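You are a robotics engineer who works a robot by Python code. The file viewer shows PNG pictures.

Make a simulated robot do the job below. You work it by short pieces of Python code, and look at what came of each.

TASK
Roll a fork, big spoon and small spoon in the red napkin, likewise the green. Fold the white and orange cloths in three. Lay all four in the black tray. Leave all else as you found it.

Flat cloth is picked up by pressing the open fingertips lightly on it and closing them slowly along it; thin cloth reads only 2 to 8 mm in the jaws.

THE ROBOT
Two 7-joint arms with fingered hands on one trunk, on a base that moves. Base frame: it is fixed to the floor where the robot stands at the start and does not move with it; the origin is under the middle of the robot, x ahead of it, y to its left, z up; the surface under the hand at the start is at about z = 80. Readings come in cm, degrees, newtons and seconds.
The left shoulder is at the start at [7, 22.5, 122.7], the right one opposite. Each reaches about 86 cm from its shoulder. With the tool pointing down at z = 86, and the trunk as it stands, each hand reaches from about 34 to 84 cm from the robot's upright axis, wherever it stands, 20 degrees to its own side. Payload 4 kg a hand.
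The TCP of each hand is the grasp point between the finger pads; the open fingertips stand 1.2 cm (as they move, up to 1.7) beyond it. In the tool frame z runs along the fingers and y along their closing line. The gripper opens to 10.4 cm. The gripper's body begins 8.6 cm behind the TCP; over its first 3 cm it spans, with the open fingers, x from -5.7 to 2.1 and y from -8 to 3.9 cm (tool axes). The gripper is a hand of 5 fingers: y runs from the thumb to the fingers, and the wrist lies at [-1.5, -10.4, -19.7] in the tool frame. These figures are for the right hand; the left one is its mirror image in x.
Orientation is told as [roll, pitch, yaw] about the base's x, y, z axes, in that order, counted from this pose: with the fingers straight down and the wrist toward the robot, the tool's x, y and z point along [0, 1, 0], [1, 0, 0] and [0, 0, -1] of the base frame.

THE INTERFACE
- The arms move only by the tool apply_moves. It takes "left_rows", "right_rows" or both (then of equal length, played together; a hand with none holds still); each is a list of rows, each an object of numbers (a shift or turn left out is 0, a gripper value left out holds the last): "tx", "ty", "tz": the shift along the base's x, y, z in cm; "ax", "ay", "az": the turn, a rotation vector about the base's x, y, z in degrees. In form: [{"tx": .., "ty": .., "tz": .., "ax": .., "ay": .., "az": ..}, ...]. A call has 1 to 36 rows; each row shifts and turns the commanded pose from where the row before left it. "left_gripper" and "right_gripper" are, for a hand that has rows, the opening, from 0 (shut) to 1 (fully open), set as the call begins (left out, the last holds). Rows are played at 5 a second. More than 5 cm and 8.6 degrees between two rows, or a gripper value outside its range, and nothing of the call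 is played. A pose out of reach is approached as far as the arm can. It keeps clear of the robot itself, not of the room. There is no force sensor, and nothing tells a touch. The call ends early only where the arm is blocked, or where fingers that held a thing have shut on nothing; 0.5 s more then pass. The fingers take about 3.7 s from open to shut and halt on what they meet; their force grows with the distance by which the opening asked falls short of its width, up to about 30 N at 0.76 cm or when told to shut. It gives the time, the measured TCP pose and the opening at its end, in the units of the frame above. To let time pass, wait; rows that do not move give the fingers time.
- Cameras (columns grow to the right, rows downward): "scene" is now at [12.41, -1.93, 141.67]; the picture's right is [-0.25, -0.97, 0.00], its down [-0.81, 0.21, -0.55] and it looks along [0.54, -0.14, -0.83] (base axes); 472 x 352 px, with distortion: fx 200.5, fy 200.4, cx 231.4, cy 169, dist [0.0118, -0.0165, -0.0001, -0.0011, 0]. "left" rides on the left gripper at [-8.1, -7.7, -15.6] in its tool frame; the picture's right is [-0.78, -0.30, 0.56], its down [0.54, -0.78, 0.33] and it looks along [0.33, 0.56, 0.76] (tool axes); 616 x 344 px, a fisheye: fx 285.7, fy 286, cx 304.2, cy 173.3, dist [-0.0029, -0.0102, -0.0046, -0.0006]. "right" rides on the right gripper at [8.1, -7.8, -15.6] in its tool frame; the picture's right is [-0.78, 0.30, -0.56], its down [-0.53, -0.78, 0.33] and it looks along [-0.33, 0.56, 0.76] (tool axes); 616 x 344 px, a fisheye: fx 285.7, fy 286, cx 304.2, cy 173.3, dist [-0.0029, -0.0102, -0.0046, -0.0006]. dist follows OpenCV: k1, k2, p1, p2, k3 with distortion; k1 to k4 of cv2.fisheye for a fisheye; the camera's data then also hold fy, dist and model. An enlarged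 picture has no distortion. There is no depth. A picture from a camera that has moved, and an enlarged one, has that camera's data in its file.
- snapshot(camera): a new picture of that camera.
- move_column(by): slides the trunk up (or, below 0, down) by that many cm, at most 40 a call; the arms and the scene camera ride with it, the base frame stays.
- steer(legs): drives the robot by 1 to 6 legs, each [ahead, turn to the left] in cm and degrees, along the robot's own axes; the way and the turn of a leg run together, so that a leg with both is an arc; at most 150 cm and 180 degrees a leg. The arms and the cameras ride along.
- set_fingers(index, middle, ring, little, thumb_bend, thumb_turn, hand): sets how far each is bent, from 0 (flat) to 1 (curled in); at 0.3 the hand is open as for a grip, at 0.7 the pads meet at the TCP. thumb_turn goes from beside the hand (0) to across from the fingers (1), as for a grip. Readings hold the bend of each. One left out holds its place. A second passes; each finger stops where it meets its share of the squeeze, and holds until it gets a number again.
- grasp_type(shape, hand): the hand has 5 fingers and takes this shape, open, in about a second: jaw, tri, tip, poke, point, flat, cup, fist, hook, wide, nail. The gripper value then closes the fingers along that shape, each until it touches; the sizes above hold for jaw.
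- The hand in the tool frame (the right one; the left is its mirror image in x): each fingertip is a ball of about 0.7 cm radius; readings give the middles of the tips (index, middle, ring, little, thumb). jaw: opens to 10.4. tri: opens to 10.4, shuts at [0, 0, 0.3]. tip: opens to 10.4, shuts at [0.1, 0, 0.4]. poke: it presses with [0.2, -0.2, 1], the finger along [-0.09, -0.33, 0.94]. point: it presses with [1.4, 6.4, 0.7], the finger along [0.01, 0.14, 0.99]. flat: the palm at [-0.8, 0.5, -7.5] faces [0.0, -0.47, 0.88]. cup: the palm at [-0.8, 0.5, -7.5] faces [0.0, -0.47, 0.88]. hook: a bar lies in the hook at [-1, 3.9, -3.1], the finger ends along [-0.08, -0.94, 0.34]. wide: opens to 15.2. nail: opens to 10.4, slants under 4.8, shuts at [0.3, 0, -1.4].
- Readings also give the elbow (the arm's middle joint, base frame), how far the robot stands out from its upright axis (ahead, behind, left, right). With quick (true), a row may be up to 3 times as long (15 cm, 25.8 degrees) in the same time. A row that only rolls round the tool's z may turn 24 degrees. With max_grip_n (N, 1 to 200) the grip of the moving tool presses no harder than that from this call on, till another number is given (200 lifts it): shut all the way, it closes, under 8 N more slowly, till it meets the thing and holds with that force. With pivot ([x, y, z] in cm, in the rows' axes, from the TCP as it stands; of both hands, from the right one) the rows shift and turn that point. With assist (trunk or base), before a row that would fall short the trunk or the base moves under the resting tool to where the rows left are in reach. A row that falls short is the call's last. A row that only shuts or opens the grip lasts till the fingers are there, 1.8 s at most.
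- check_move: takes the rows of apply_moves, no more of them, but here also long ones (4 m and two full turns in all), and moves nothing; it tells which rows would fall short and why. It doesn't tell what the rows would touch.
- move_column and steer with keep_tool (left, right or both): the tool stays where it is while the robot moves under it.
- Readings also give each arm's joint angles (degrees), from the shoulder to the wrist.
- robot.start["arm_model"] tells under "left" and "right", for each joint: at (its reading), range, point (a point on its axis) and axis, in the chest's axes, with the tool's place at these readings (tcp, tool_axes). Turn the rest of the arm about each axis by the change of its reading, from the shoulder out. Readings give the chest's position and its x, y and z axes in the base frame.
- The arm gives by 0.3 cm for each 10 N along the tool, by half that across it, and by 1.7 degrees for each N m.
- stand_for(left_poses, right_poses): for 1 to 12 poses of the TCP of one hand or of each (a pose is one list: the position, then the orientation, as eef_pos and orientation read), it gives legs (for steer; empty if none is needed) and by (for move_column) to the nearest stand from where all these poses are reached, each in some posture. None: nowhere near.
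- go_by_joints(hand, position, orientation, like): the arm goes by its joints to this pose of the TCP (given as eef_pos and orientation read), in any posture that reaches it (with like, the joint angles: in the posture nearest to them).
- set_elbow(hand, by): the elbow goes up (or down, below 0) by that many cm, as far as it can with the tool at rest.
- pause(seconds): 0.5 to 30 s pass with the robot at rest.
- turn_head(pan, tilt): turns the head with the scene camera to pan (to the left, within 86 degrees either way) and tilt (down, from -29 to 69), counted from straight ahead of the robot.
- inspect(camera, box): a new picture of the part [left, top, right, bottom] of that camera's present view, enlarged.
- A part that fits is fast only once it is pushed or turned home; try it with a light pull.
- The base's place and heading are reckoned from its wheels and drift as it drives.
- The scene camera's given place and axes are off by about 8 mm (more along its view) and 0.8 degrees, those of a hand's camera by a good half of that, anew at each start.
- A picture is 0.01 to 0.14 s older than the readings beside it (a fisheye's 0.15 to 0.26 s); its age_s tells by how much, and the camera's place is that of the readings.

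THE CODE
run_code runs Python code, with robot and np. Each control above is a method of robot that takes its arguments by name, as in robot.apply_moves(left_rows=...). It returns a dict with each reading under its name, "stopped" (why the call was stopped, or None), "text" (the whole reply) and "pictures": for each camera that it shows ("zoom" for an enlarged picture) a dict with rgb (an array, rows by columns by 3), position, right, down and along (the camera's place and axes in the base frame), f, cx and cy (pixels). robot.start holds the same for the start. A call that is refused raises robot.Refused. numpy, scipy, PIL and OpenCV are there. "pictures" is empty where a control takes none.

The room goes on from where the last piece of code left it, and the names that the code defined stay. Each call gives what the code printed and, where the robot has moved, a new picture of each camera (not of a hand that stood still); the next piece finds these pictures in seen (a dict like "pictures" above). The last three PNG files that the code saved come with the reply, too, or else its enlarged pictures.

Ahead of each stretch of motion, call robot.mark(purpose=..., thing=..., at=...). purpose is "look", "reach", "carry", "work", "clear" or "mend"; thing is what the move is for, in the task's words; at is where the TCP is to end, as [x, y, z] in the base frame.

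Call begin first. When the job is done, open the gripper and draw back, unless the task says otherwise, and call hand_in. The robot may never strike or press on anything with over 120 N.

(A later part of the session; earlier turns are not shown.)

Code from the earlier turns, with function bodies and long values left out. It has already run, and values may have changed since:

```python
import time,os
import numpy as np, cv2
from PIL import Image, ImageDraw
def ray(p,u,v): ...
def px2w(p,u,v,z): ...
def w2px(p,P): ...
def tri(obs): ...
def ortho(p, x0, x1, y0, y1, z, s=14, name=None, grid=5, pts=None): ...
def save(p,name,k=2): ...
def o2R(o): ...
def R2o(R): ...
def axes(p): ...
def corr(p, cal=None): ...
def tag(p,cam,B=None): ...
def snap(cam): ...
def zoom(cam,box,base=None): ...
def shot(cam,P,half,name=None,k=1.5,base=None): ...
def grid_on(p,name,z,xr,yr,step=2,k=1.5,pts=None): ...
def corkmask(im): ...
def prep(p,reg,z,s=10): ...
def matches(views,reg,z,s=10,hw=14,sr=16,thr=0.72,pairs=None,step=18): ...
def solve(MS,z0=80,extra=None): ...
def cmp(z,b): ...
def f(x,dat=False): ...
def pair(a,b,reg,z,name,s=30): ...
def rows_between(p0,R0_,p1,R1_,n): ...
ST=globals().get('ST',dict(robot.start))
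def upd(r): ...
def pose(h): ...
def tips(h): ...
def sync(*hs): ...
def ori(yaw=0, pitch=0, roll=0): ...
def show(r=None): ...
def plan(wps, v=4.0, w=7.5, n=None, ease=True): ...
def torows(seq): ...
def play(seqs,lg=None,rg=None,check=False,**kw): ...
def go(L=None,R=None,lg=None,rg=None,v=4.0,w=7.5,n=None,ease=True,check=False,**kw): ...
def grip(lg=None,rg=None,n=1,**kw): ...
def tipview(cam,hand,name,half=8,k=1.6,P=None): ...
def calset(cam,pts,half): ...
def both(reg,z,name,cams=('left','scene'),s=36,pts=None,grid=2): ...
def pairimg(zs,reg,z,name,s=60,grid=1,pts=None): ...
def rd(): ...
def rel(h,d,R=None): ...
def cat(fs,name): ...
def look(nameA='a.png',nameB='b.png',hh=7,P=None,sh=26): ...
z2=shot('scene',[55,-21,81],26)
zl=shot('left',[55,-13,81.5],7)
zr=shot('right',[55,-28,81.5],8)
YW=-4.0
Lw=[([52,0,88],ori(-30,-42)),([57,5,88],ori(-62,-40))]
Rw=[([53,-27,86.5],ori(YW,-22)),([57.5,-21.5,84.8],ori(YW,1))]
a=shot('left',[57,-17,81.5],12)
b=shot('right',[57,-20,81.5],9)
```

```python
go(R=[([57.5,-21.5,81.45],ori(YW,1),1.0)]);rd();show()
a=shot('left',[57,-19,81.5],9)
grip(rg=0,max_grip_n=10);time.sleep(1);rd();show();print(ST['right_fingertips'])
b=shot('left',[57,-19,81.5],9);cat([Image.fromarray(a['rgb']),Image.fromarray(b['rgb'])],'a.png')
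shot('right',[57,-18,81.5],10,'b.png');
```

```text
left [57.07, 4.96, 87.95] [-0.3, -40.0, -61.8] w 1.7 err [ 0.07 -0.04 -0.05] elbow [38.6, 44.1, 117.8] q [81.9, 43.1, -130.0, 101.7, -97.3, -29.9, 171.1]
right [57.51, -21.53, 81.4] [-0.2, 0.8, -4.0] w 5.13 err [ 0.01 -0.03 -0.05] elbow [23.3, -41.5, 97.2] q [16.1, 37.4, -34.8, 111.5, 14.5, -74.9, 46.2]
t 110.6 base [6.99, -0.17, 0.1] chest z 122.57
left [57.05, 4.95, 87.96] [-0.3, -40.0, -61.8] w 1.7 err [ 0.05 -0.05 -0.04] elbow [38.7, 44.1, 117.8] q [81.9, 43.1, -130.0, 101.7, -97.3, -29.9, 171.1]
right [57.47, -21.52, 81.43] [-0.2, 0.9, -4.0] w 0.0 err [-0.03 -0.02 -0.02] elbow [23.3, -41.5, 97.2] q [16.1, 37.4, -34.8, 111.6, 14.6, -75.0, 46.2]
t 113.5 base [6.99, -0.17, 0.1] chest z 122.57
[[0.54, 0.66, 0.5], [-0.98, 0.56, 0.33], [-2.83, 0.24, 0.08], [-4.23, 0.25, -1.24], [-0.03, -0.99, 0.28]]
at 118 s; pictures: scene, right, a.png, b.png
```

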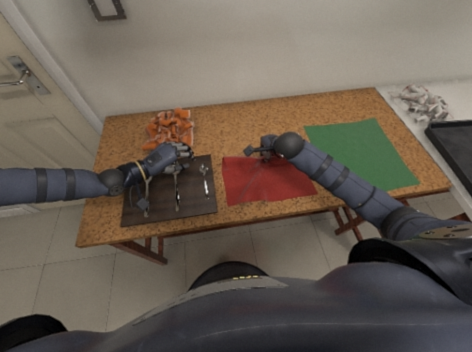

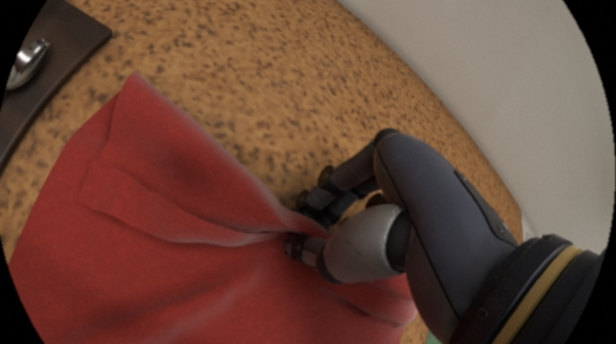

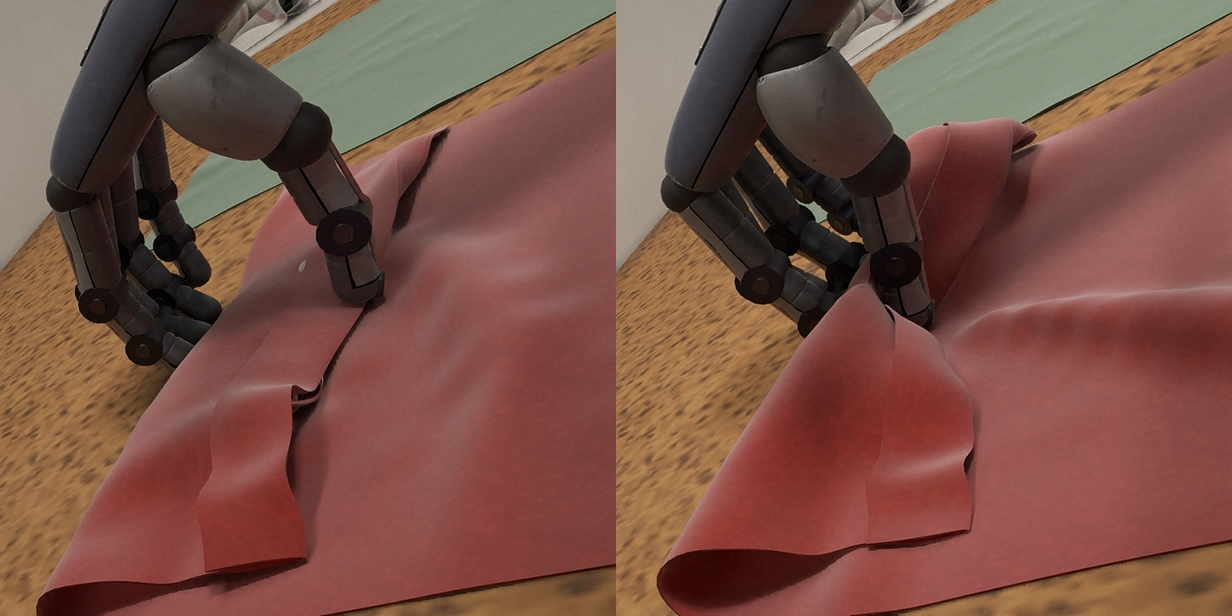

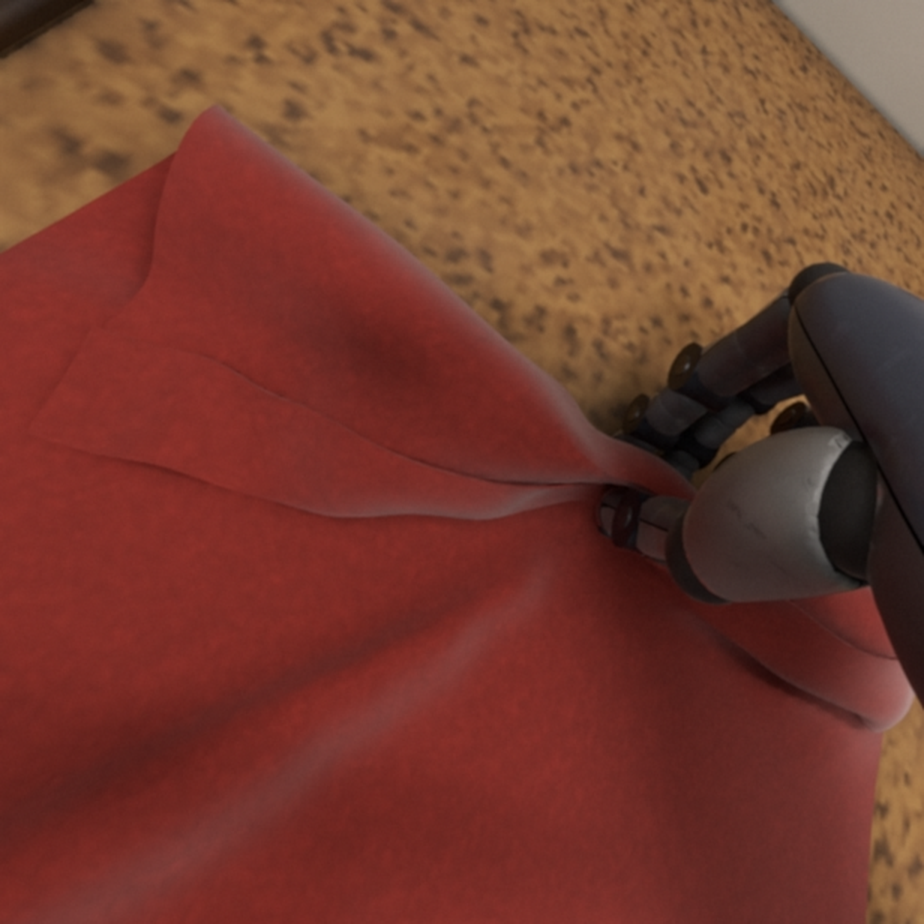

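```python
z2=shot('scene',[54,-21,81],26,'a.png',2.4)
shot('left',[56,-27,82],7,'b.png');
```

```text
at 124 s; pictures: a.png, b.png
```

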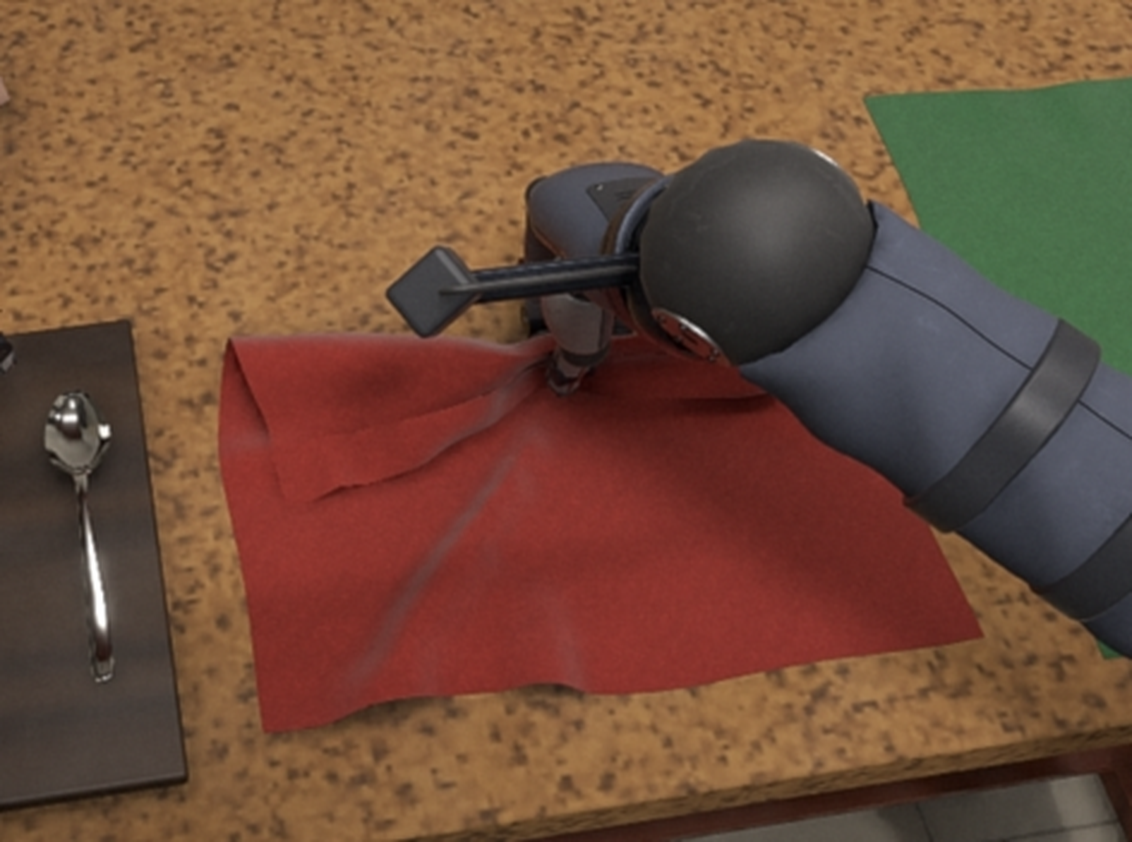

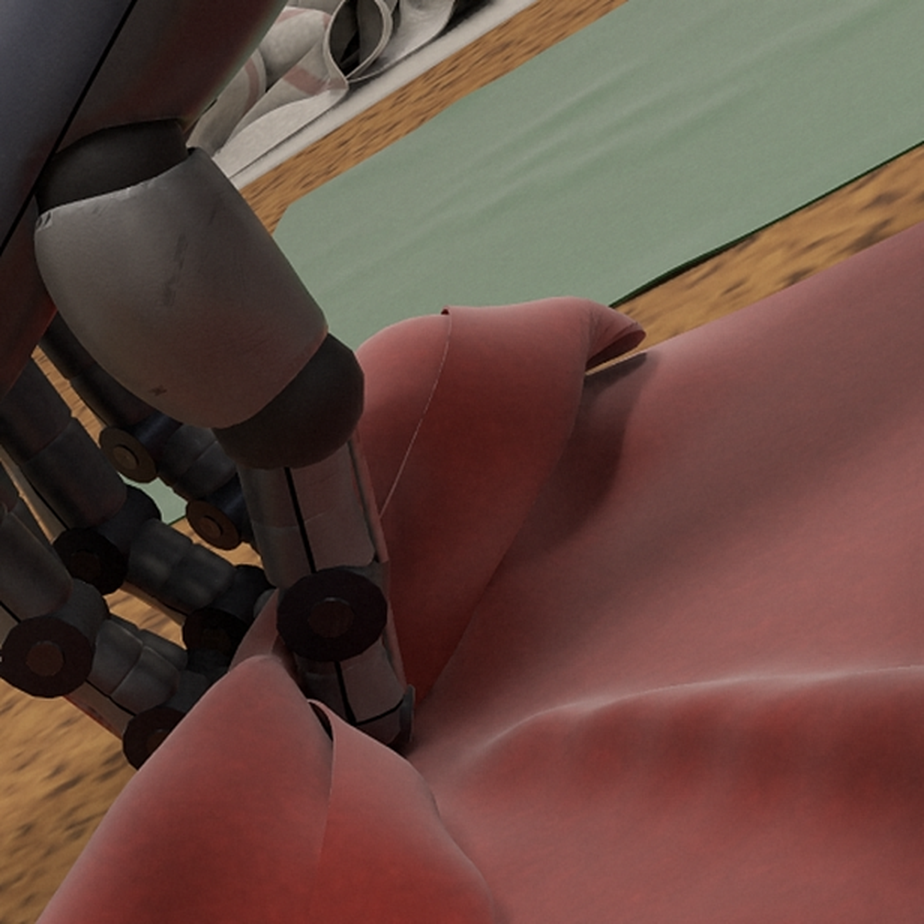

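```python
robot.mark(purpose='work',thing='red napkin',at=[56.5,-21.4,83.4])
go(R=[([57.6,-21.5,83.2],ori(YW,-26),1),([56.8,-21.4,83.6],ori(YW,-56),1)],w=5.5);rd();show()
def look2(P=(55,-20,82),hl=11,hr=12,sh=26):
    a=shot('left',P,hl);b=shot('right',np.array(P)+[0,2,0],hr);cat([Image.fromarray(a['rgb']),Image.fromarray(b['rgb'])],'a.png')
    return a,b,shot('scene',np.array(P)-[2,1,1],sh,'b.png',2.4)
look2();
```

```text
left [57.09, 4.84, 87.97] [-0.3, -40.0, -61.9] w 1.7 err [ 0.09 -0.16 -0.03] elbow [38.7, 44.0, 117.8] q [81.7, 42.8, -130.0, 101.5, -97.2, -29.9, 171.0]
right [56.8, -21.44, 83.55] [-0.2, -55.7, -4.0] w 0.0 err [-0.   -0.04 -0.05] elbow [8.5, -36.6, 93.4] q [-14.4, 27.0, -27.1, 105.5, -91.6, -37.8, 110.3]
t 126.9 base [6.99, -0.17, 0.1] chest z 122.72
at 132 s; pictures: scene, right, a.png, b.png
```

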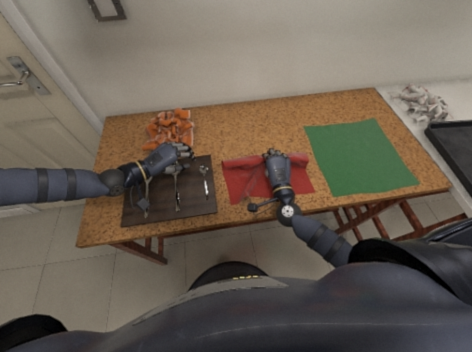

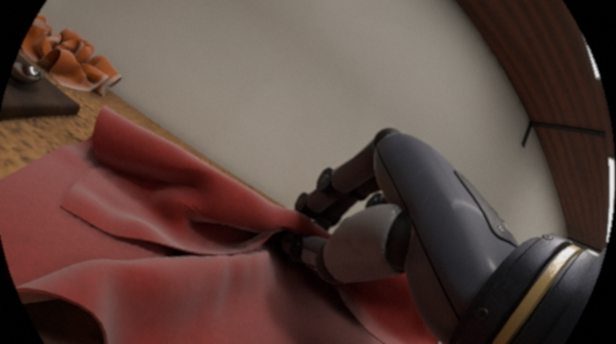

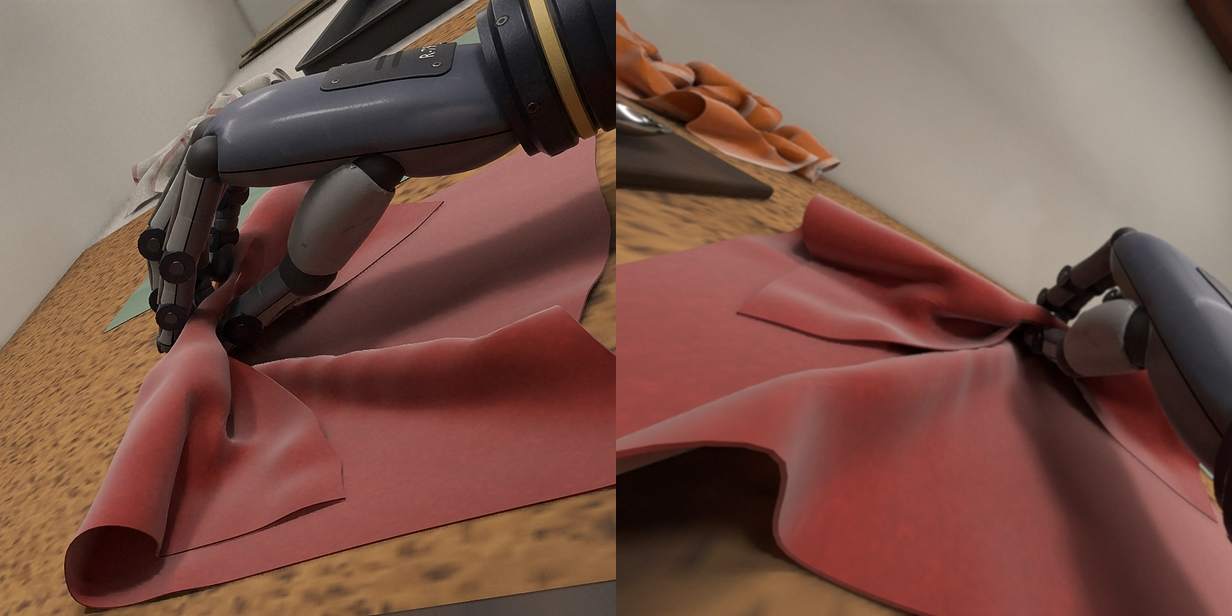

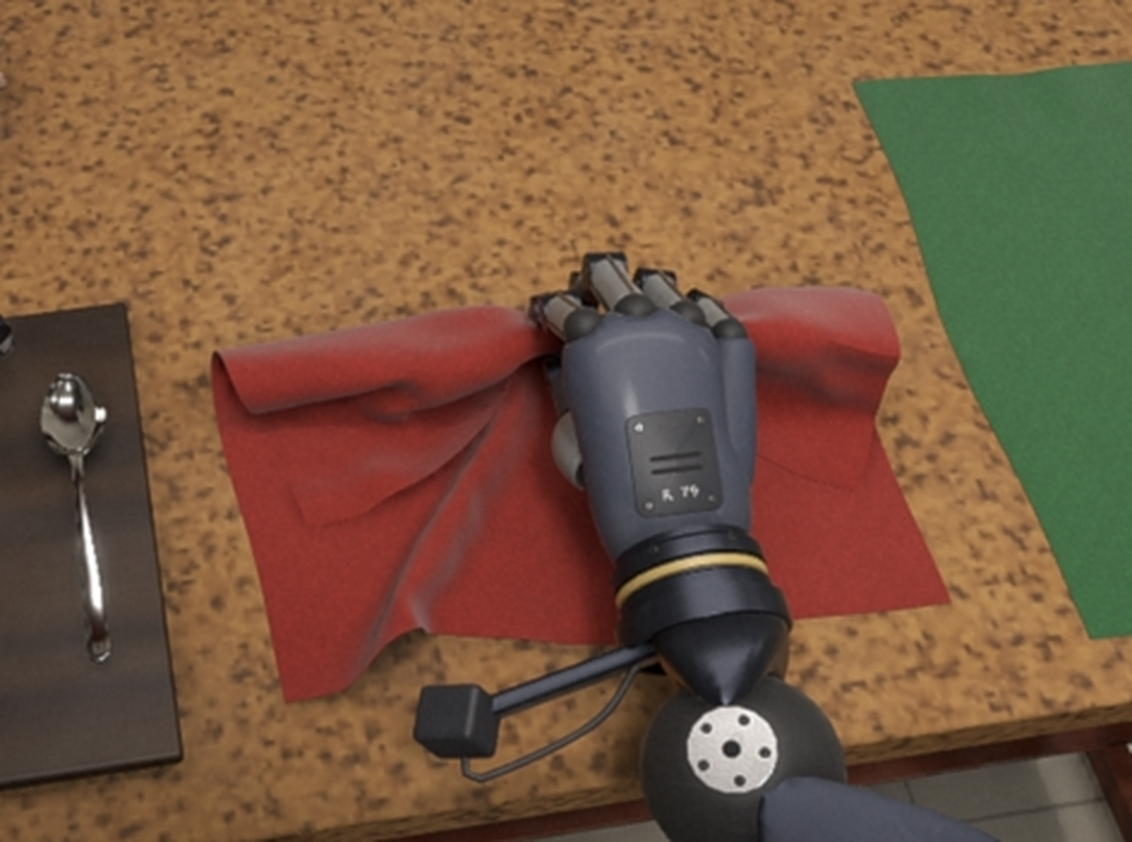

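```python
go(R=[([54.6,-21.3,83.1],ori(YW,-56),0.8)])
robot.mark(purpose='clear',thing='red napkin',at=[51,-21,86.5])
grip(rg=0.16)
go(R=[([51.6,-21.1,83.2],ori(YW,-54),1.0),([50.5,-20.5,87],ori(YW,-35),2),([54,-19,88],ori(YW,-10),2)]);rd();show()
look2(P=(54,-20,82));
```

```text
left [57.07, 4.88, 87.98] [-0.3, -40.0, -61.8] w 1.7 err [ 0.07 -0.12 -0.02] elbow [38.7, 44.0, 117.8] q [81.7, 42.9, -129.9, 101.5, -97.2, -29.9, 171.0]
right [54.0, -18.95, 87.96] [0.1, -9.9, -3.9] w 1.73 err [ 0.    0.05 -0.04] elbow [18.6, -38.8, 94.4] q [5.3, 31.4, -27.1, 128.8, 0.4, -80.4, 43.3]
t 140.3 base [6.99, -0.17, 0.1] chest z 122.72
at 140 s; pictures: scene, right, a.png, b.png
```

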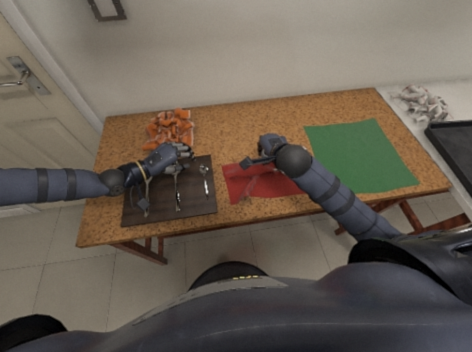

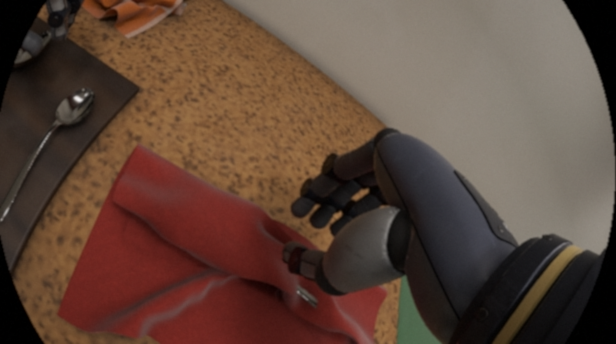

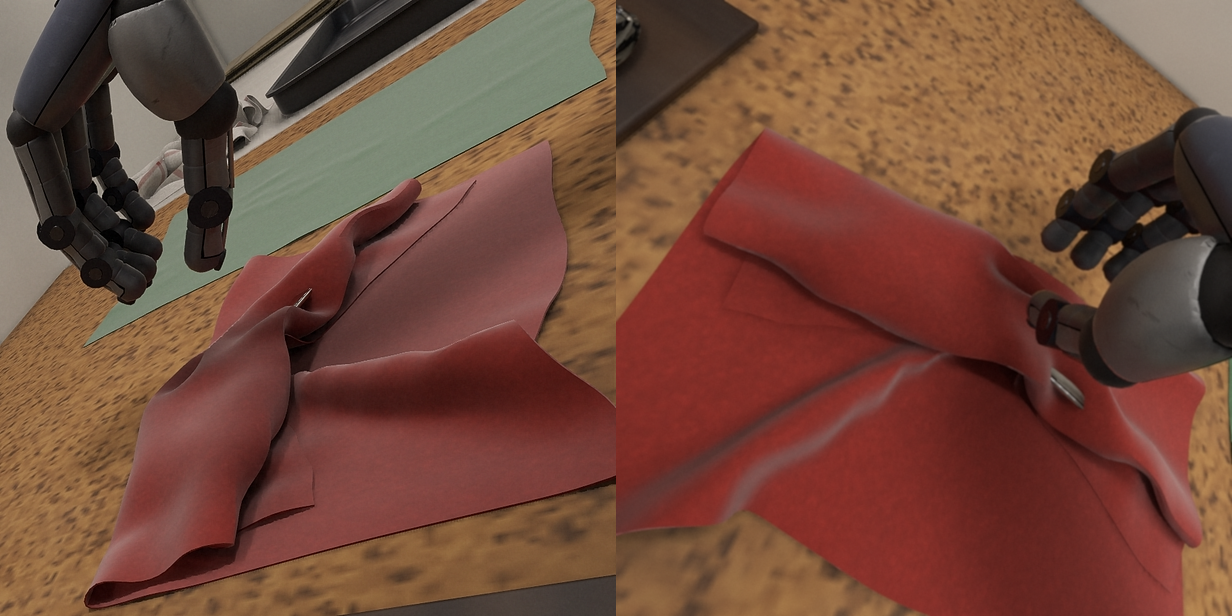

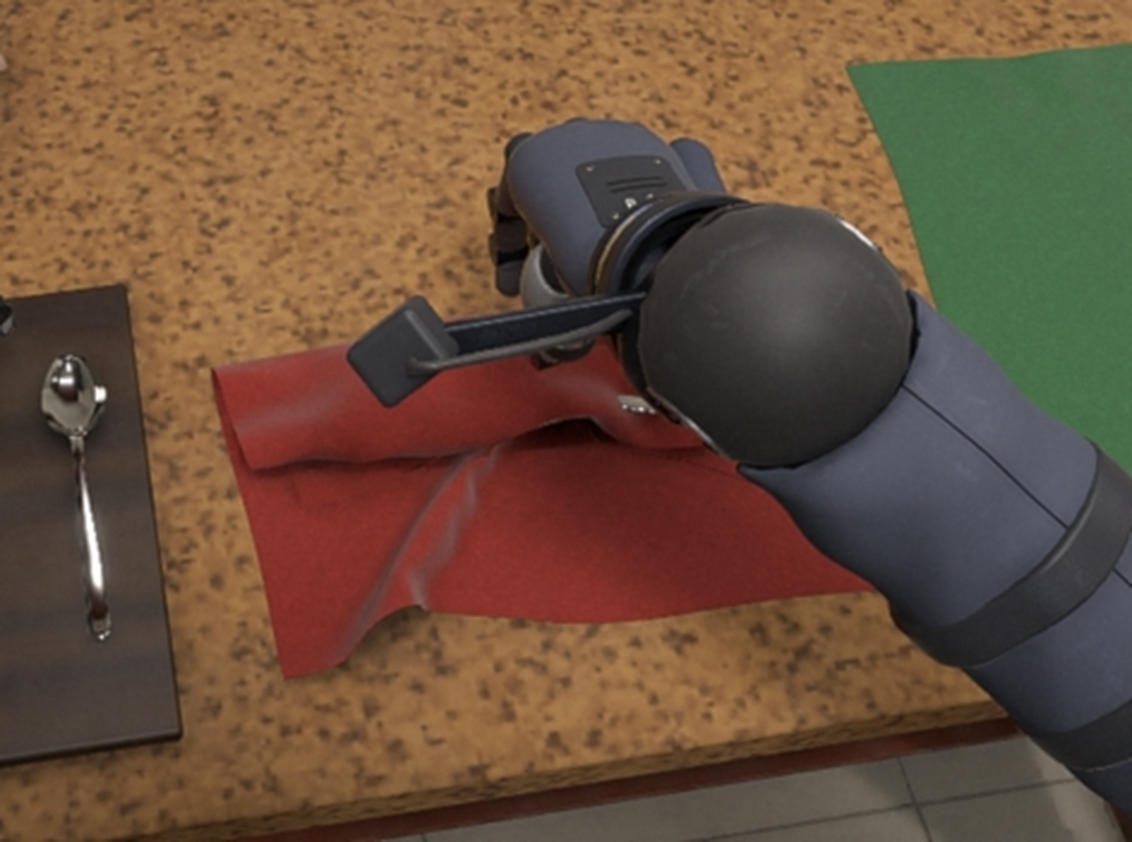

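```python
a=shot('left',[53,-23,82],4.5);b=shot('right',[53,-24,82],4.5);cat([Image.fromarray(a['rgb']),Image.fromarray(b['rgb'])],'a.png')
zr=snap('right');zz=zoom('right',[40,120,400,344],zr)
ortho(zz,38,64,-40,-2,81.3,s=30,name='b.png',grid=2)
c=shot('left',[54,-12,81.5],7,'c.png',1.8)
```

```text
at 140 s; pictures: a.png, b.png, c.png
```

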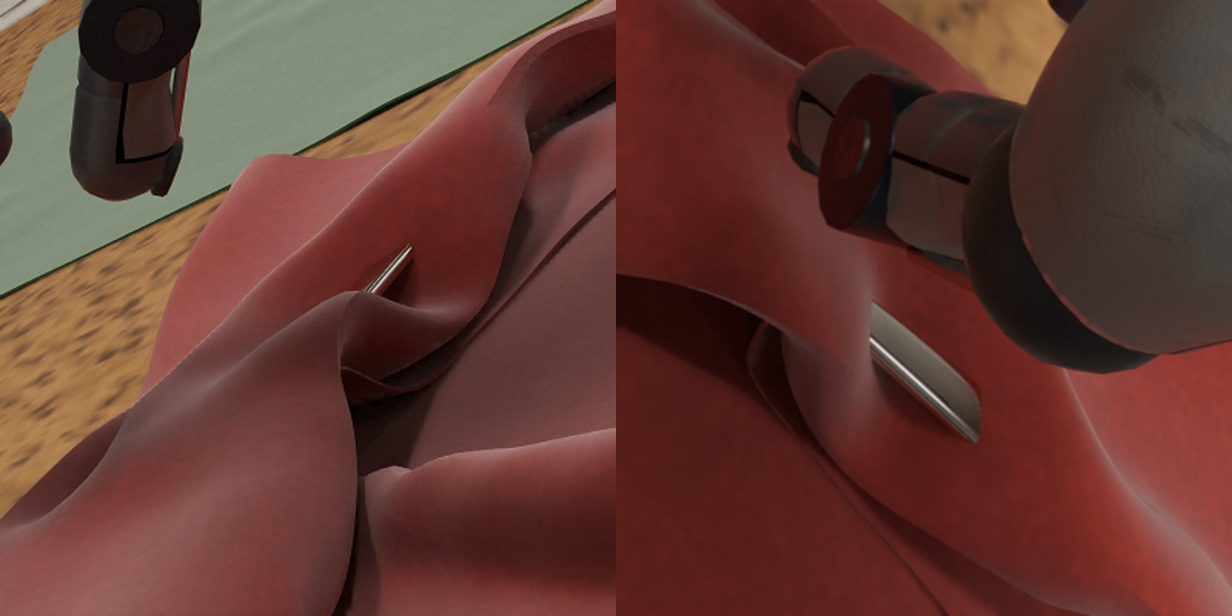

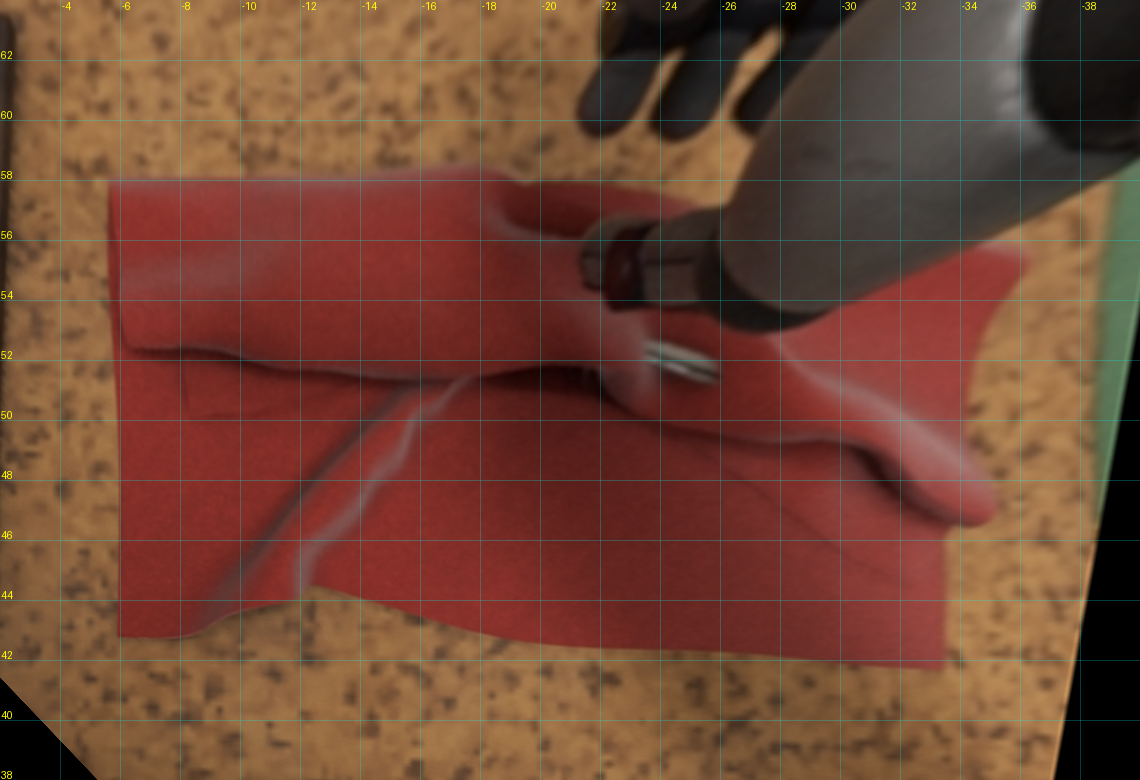

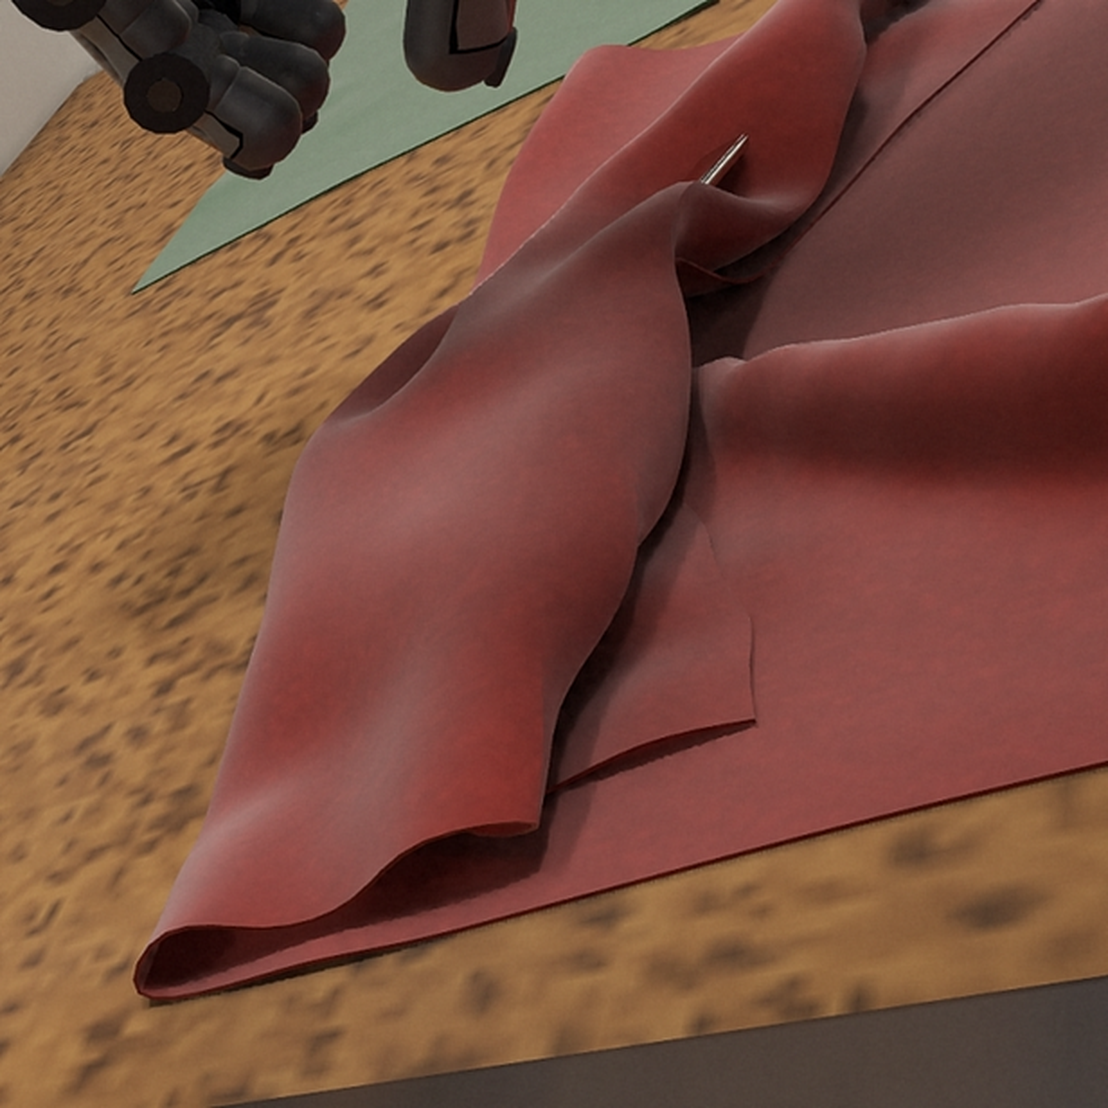

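```python
robot.mark(purpose='mend',thing='red napkin',at=[45.2,-24.8,83.5])
upd(robot.grasp_type(shape='tri',hand='right'))
RL=ori(-20,0.4);RR=ori(16,0.4)
Lw=[([50,-3,88],ori(-40,-18)),([45.7,-7.8,84.5],RL)];Rw=[([49,-23,88],ori(6,-4)),([45.15,-24.8,84.5],RR)]
go(L=Lw,R=Rw,check=True)
go(L=Lw,R=Rw,lg=0.33,rg=0.33,v=2.5,w=5);rd();show()
zs=[shot('left',[47,-12,80],11),shot('right',[47,-22,80],11)]
ortho(zs[0],38,56,-20,-2,80.2,s=34,name='/tmp/a.bmp',grid=2,pts=tips('left')[[0,1,4]]);ortho(zs[1],38,56,-34,-16,80.2,s=34,name='/tmp/b.bmp',grid=2,pts=tips('right')[[0,1,4]])
cat(['/tmp/a.bmp','/tmp/b.bmp'],'a.png')
shot('scene',[50,-20,81],26,'b.png',2.4);
```

```text
9 rows: every row is in reach
left fingertips at the last pose, as now bent (base frame): [[46.9, -8.9, 84.1], [47.5, -7.3, 84.1], [48.1, -5.7, 84.5], [48.8, -4.4, 85.7], [44.2, -7.3, 84.2]]
right fingertips at the last pose, as now bent (base frame): [[50.2, -22.5, 84.0], [51.0, -24.0, 84.0], [45.0, -27.5, 89.5], [45.4, -28.5, 90.2], [39.6, -26.4, 84.3]]
left [45.73, -7.87, 84.49] [0.0, 0.6, -20.2] w 3.5 err [ 0.03 -0.07 -0.01] elbow [45.9, 25.0, 114.3] q [76.7, 7.2, -113.9, 113.0, 29.5, -77.2, 101.9]
right [45.15, -24.84, 84.45] [0.0, 0.5, 16.1] w 3.49 err [ 0.   -0.04 -0.05] elbow [12.0, -49.1, 103.3] q [-12.4, 54.9, -15.7, 133.3, 27.9, -62.2, 30.4]
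t 144.3 base [6.99, -0.17, 0.1] chest z 122.67
at 144 s; pictures: scene, right, left, a.png, b.png
```

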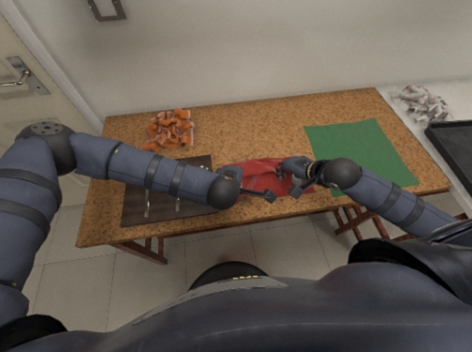

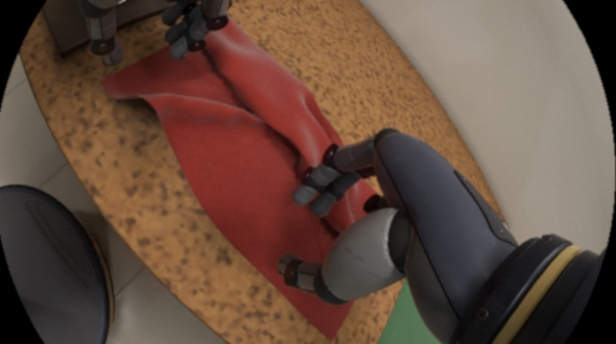

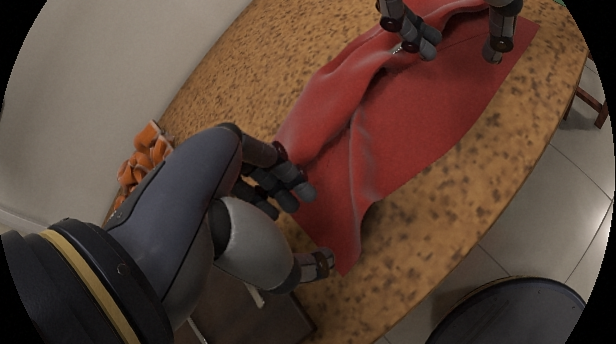

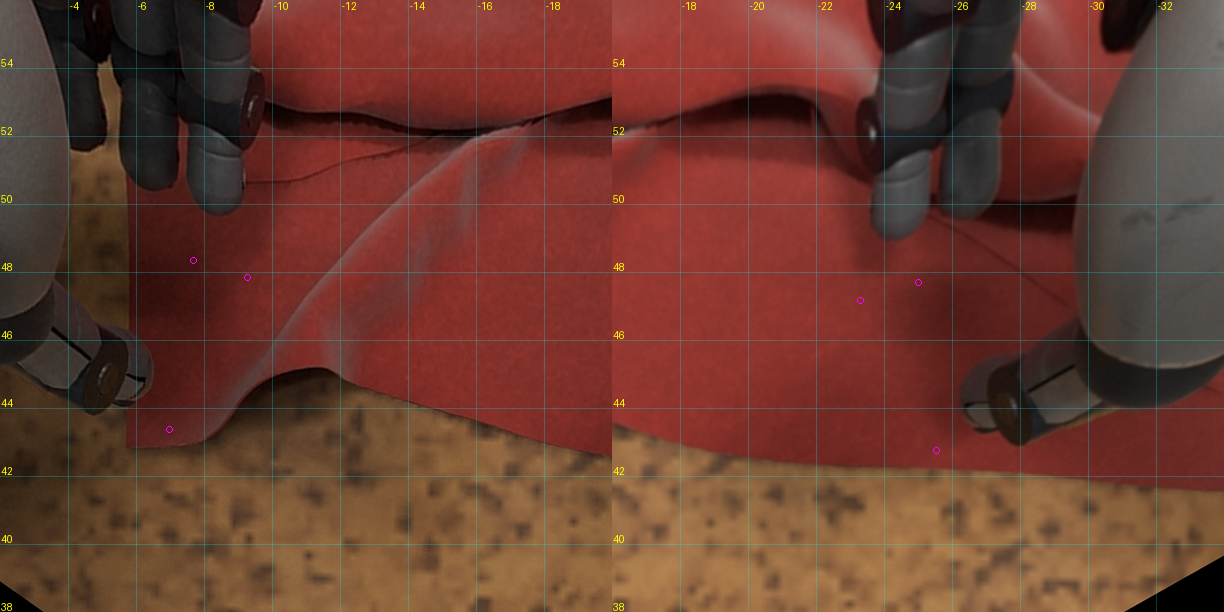

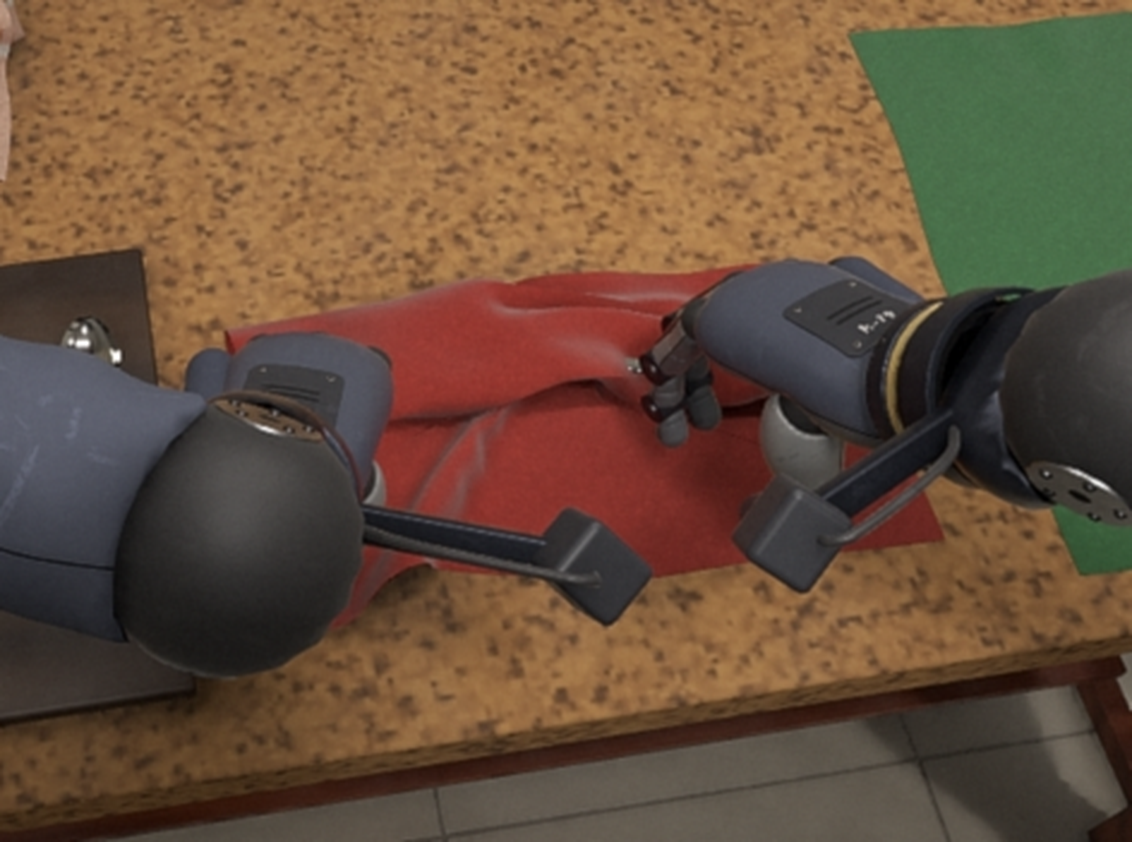

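```python
go(L=[([45.7,-7.8,82.6],RL,1.5),([45.7,-7.8,80.9],RL,0.8)],R=[([45.0,-26.2,82.6],RR,1.5),([45.0,-26.2,80.9],RR,0.8)]);show()
grip(lg=0,rg=0,max_grip_n=25);rd();show()
go(L=[([46.5,-6.6,84.5],ori(-17,4),1.0)],R=[([46.0,-27.2,84.5],ori(12,4),1.0)]);rd();show()
look(hh=10,P=[52,-19,82]);
```

```text
left [45.78, -7.99, 81.19] [-0.2, 0.2, -20.3] w 3.55 err [ 0.08 -0.19  0.29] elbow [45.4, 24.6, 112.4] q [73.4, 6.3, -116.9, 108.9, 25.1, -74.3, 103.1]
right [45.06, -26.18, 81.23] [0.0, 0.2, 16.1] w 3.52 err [0.06 0.02 0.33] elbow [10.7, -49.0, 103.3] q [-15.9, 54.5, -15.8, 128.2, 26.1, -55.0, 28.5]
t 145.8 base [6.99, -0.17, 0.1] chest z 122.73
left [45.82, -7.91, 81.07] [-0.1, 0.3, -20.2] w 0.71 err [ 0.12 -0.11  0.17] elbow [45.3, 24.6, 112.4] q [73.3, 6.4, -116.9, 108.8, 25.1, -74.3, 103.2]
right [45.09, -26.17, 81.12] [-0.1, 0.3, 16.1] w 0.54 err [0.09 0.03 0.22] elbow [10.7, -49.0, 103.3] q [-15.9, 54.4, -15.9, 128.1, 26.0, -55.0, 28.5]
t 148.1 base [6.99, -0.17, 0.1] chest z 122.71
left [46.59, -6.85, 84.54] [-0.3, 3.9, -17.1] w 0.53 err [ 0.09 -0.25  0.04] elbow [46.0, 25.8, 114.9] q [77.9, 8.6, -112.6, 111.8, 34.7, -76.1, 101.2]
right [46.01, -27.15, 84.48] [0.2, 3.9, 12.1] w 0.0 err [ 0.01  0.05 -0.02] elbow [12.9, -49.6, 103.7] q [-10.0, 56.2, -14.2, 130.8, 32.4, -65.7, 31.5]
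t 150.7 base [6.99, -0.17, 0.1] chest z 122.56
at 151 s; pictures: scene, right, left, a.png, b.png
```

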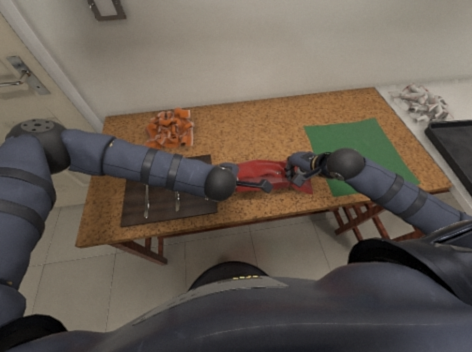

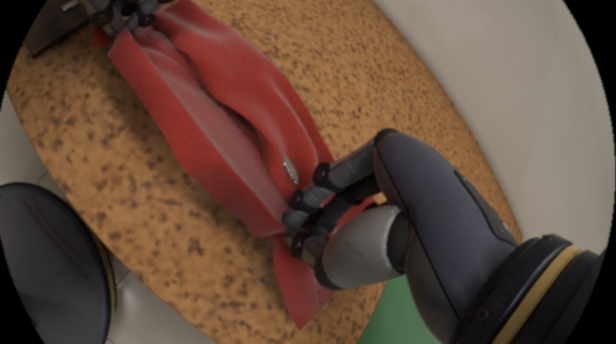

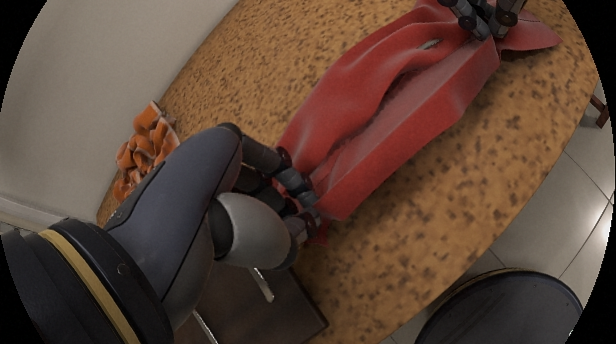

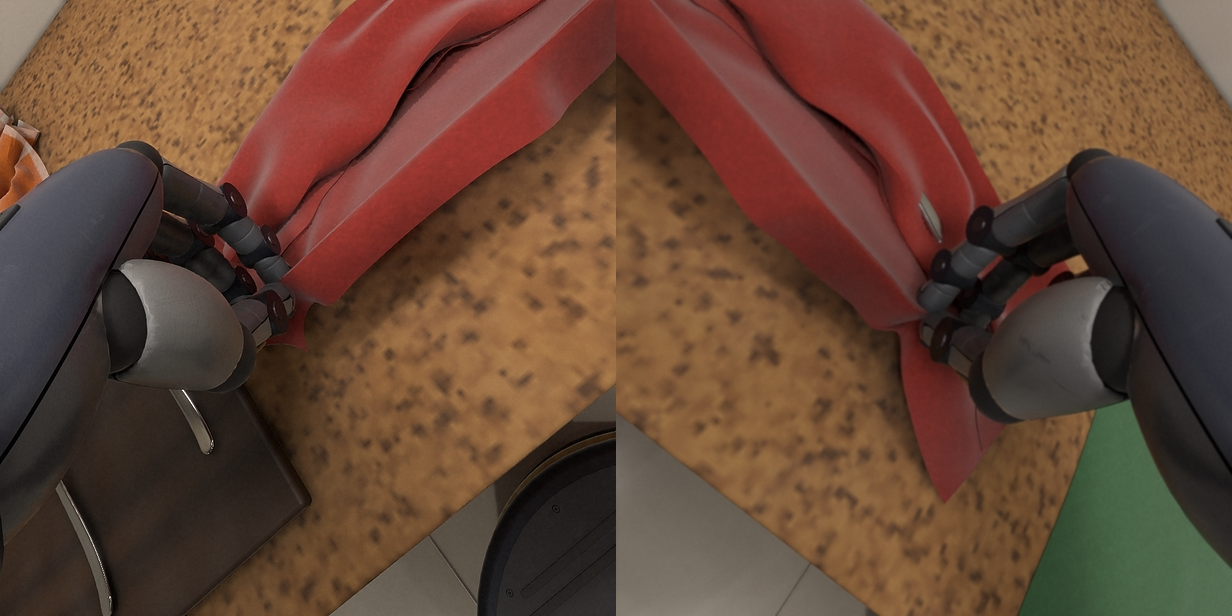

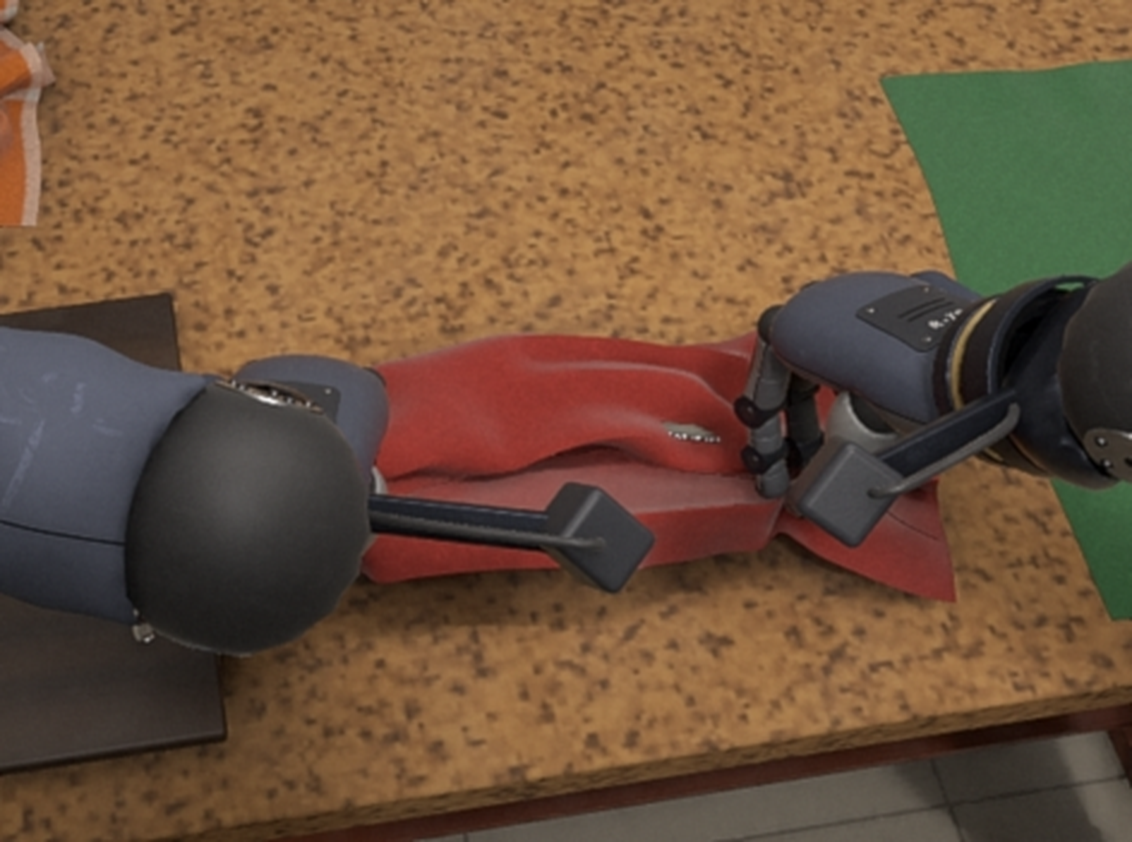

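```python
go(L=[([50,-7,86.3],ori(-16,8),1.1),([55,-7.2,90.5],ori(-16,8),1.1)],R=[([49,-27.1,86.3],ori(11,8),1.1),([54,-27.3,90.5],ori(11,8),1.1)]);rd();show()
look(hh=13,P=[57,-19,84]);
```

```text
left [55.03, -7.23, 90.5] [-0.2, 8.1, -16.3] w 0.44 err [ 0.03 -0.03  0.  ] elbow [46.7, 26.4, 119.4] q [85.0, 9.9, -104.4, 99.4, 52.7, -70.0, 83.6]
right [53.99, -27.3, 90.46] [-0.1, 8.0, 11.2] w 0.0 err [-0.01  0.   -0.04] elbow [22.4, -47.2, 102.4] q [17.1, 49.9, -20.6, 120.3, 43.5, -83.0, 25.5]
t 154.4 base [6.99, -0.17, 0.1] chest z 122.71
at 156 s; pictures: scene, right, left, a.png, b.png
```

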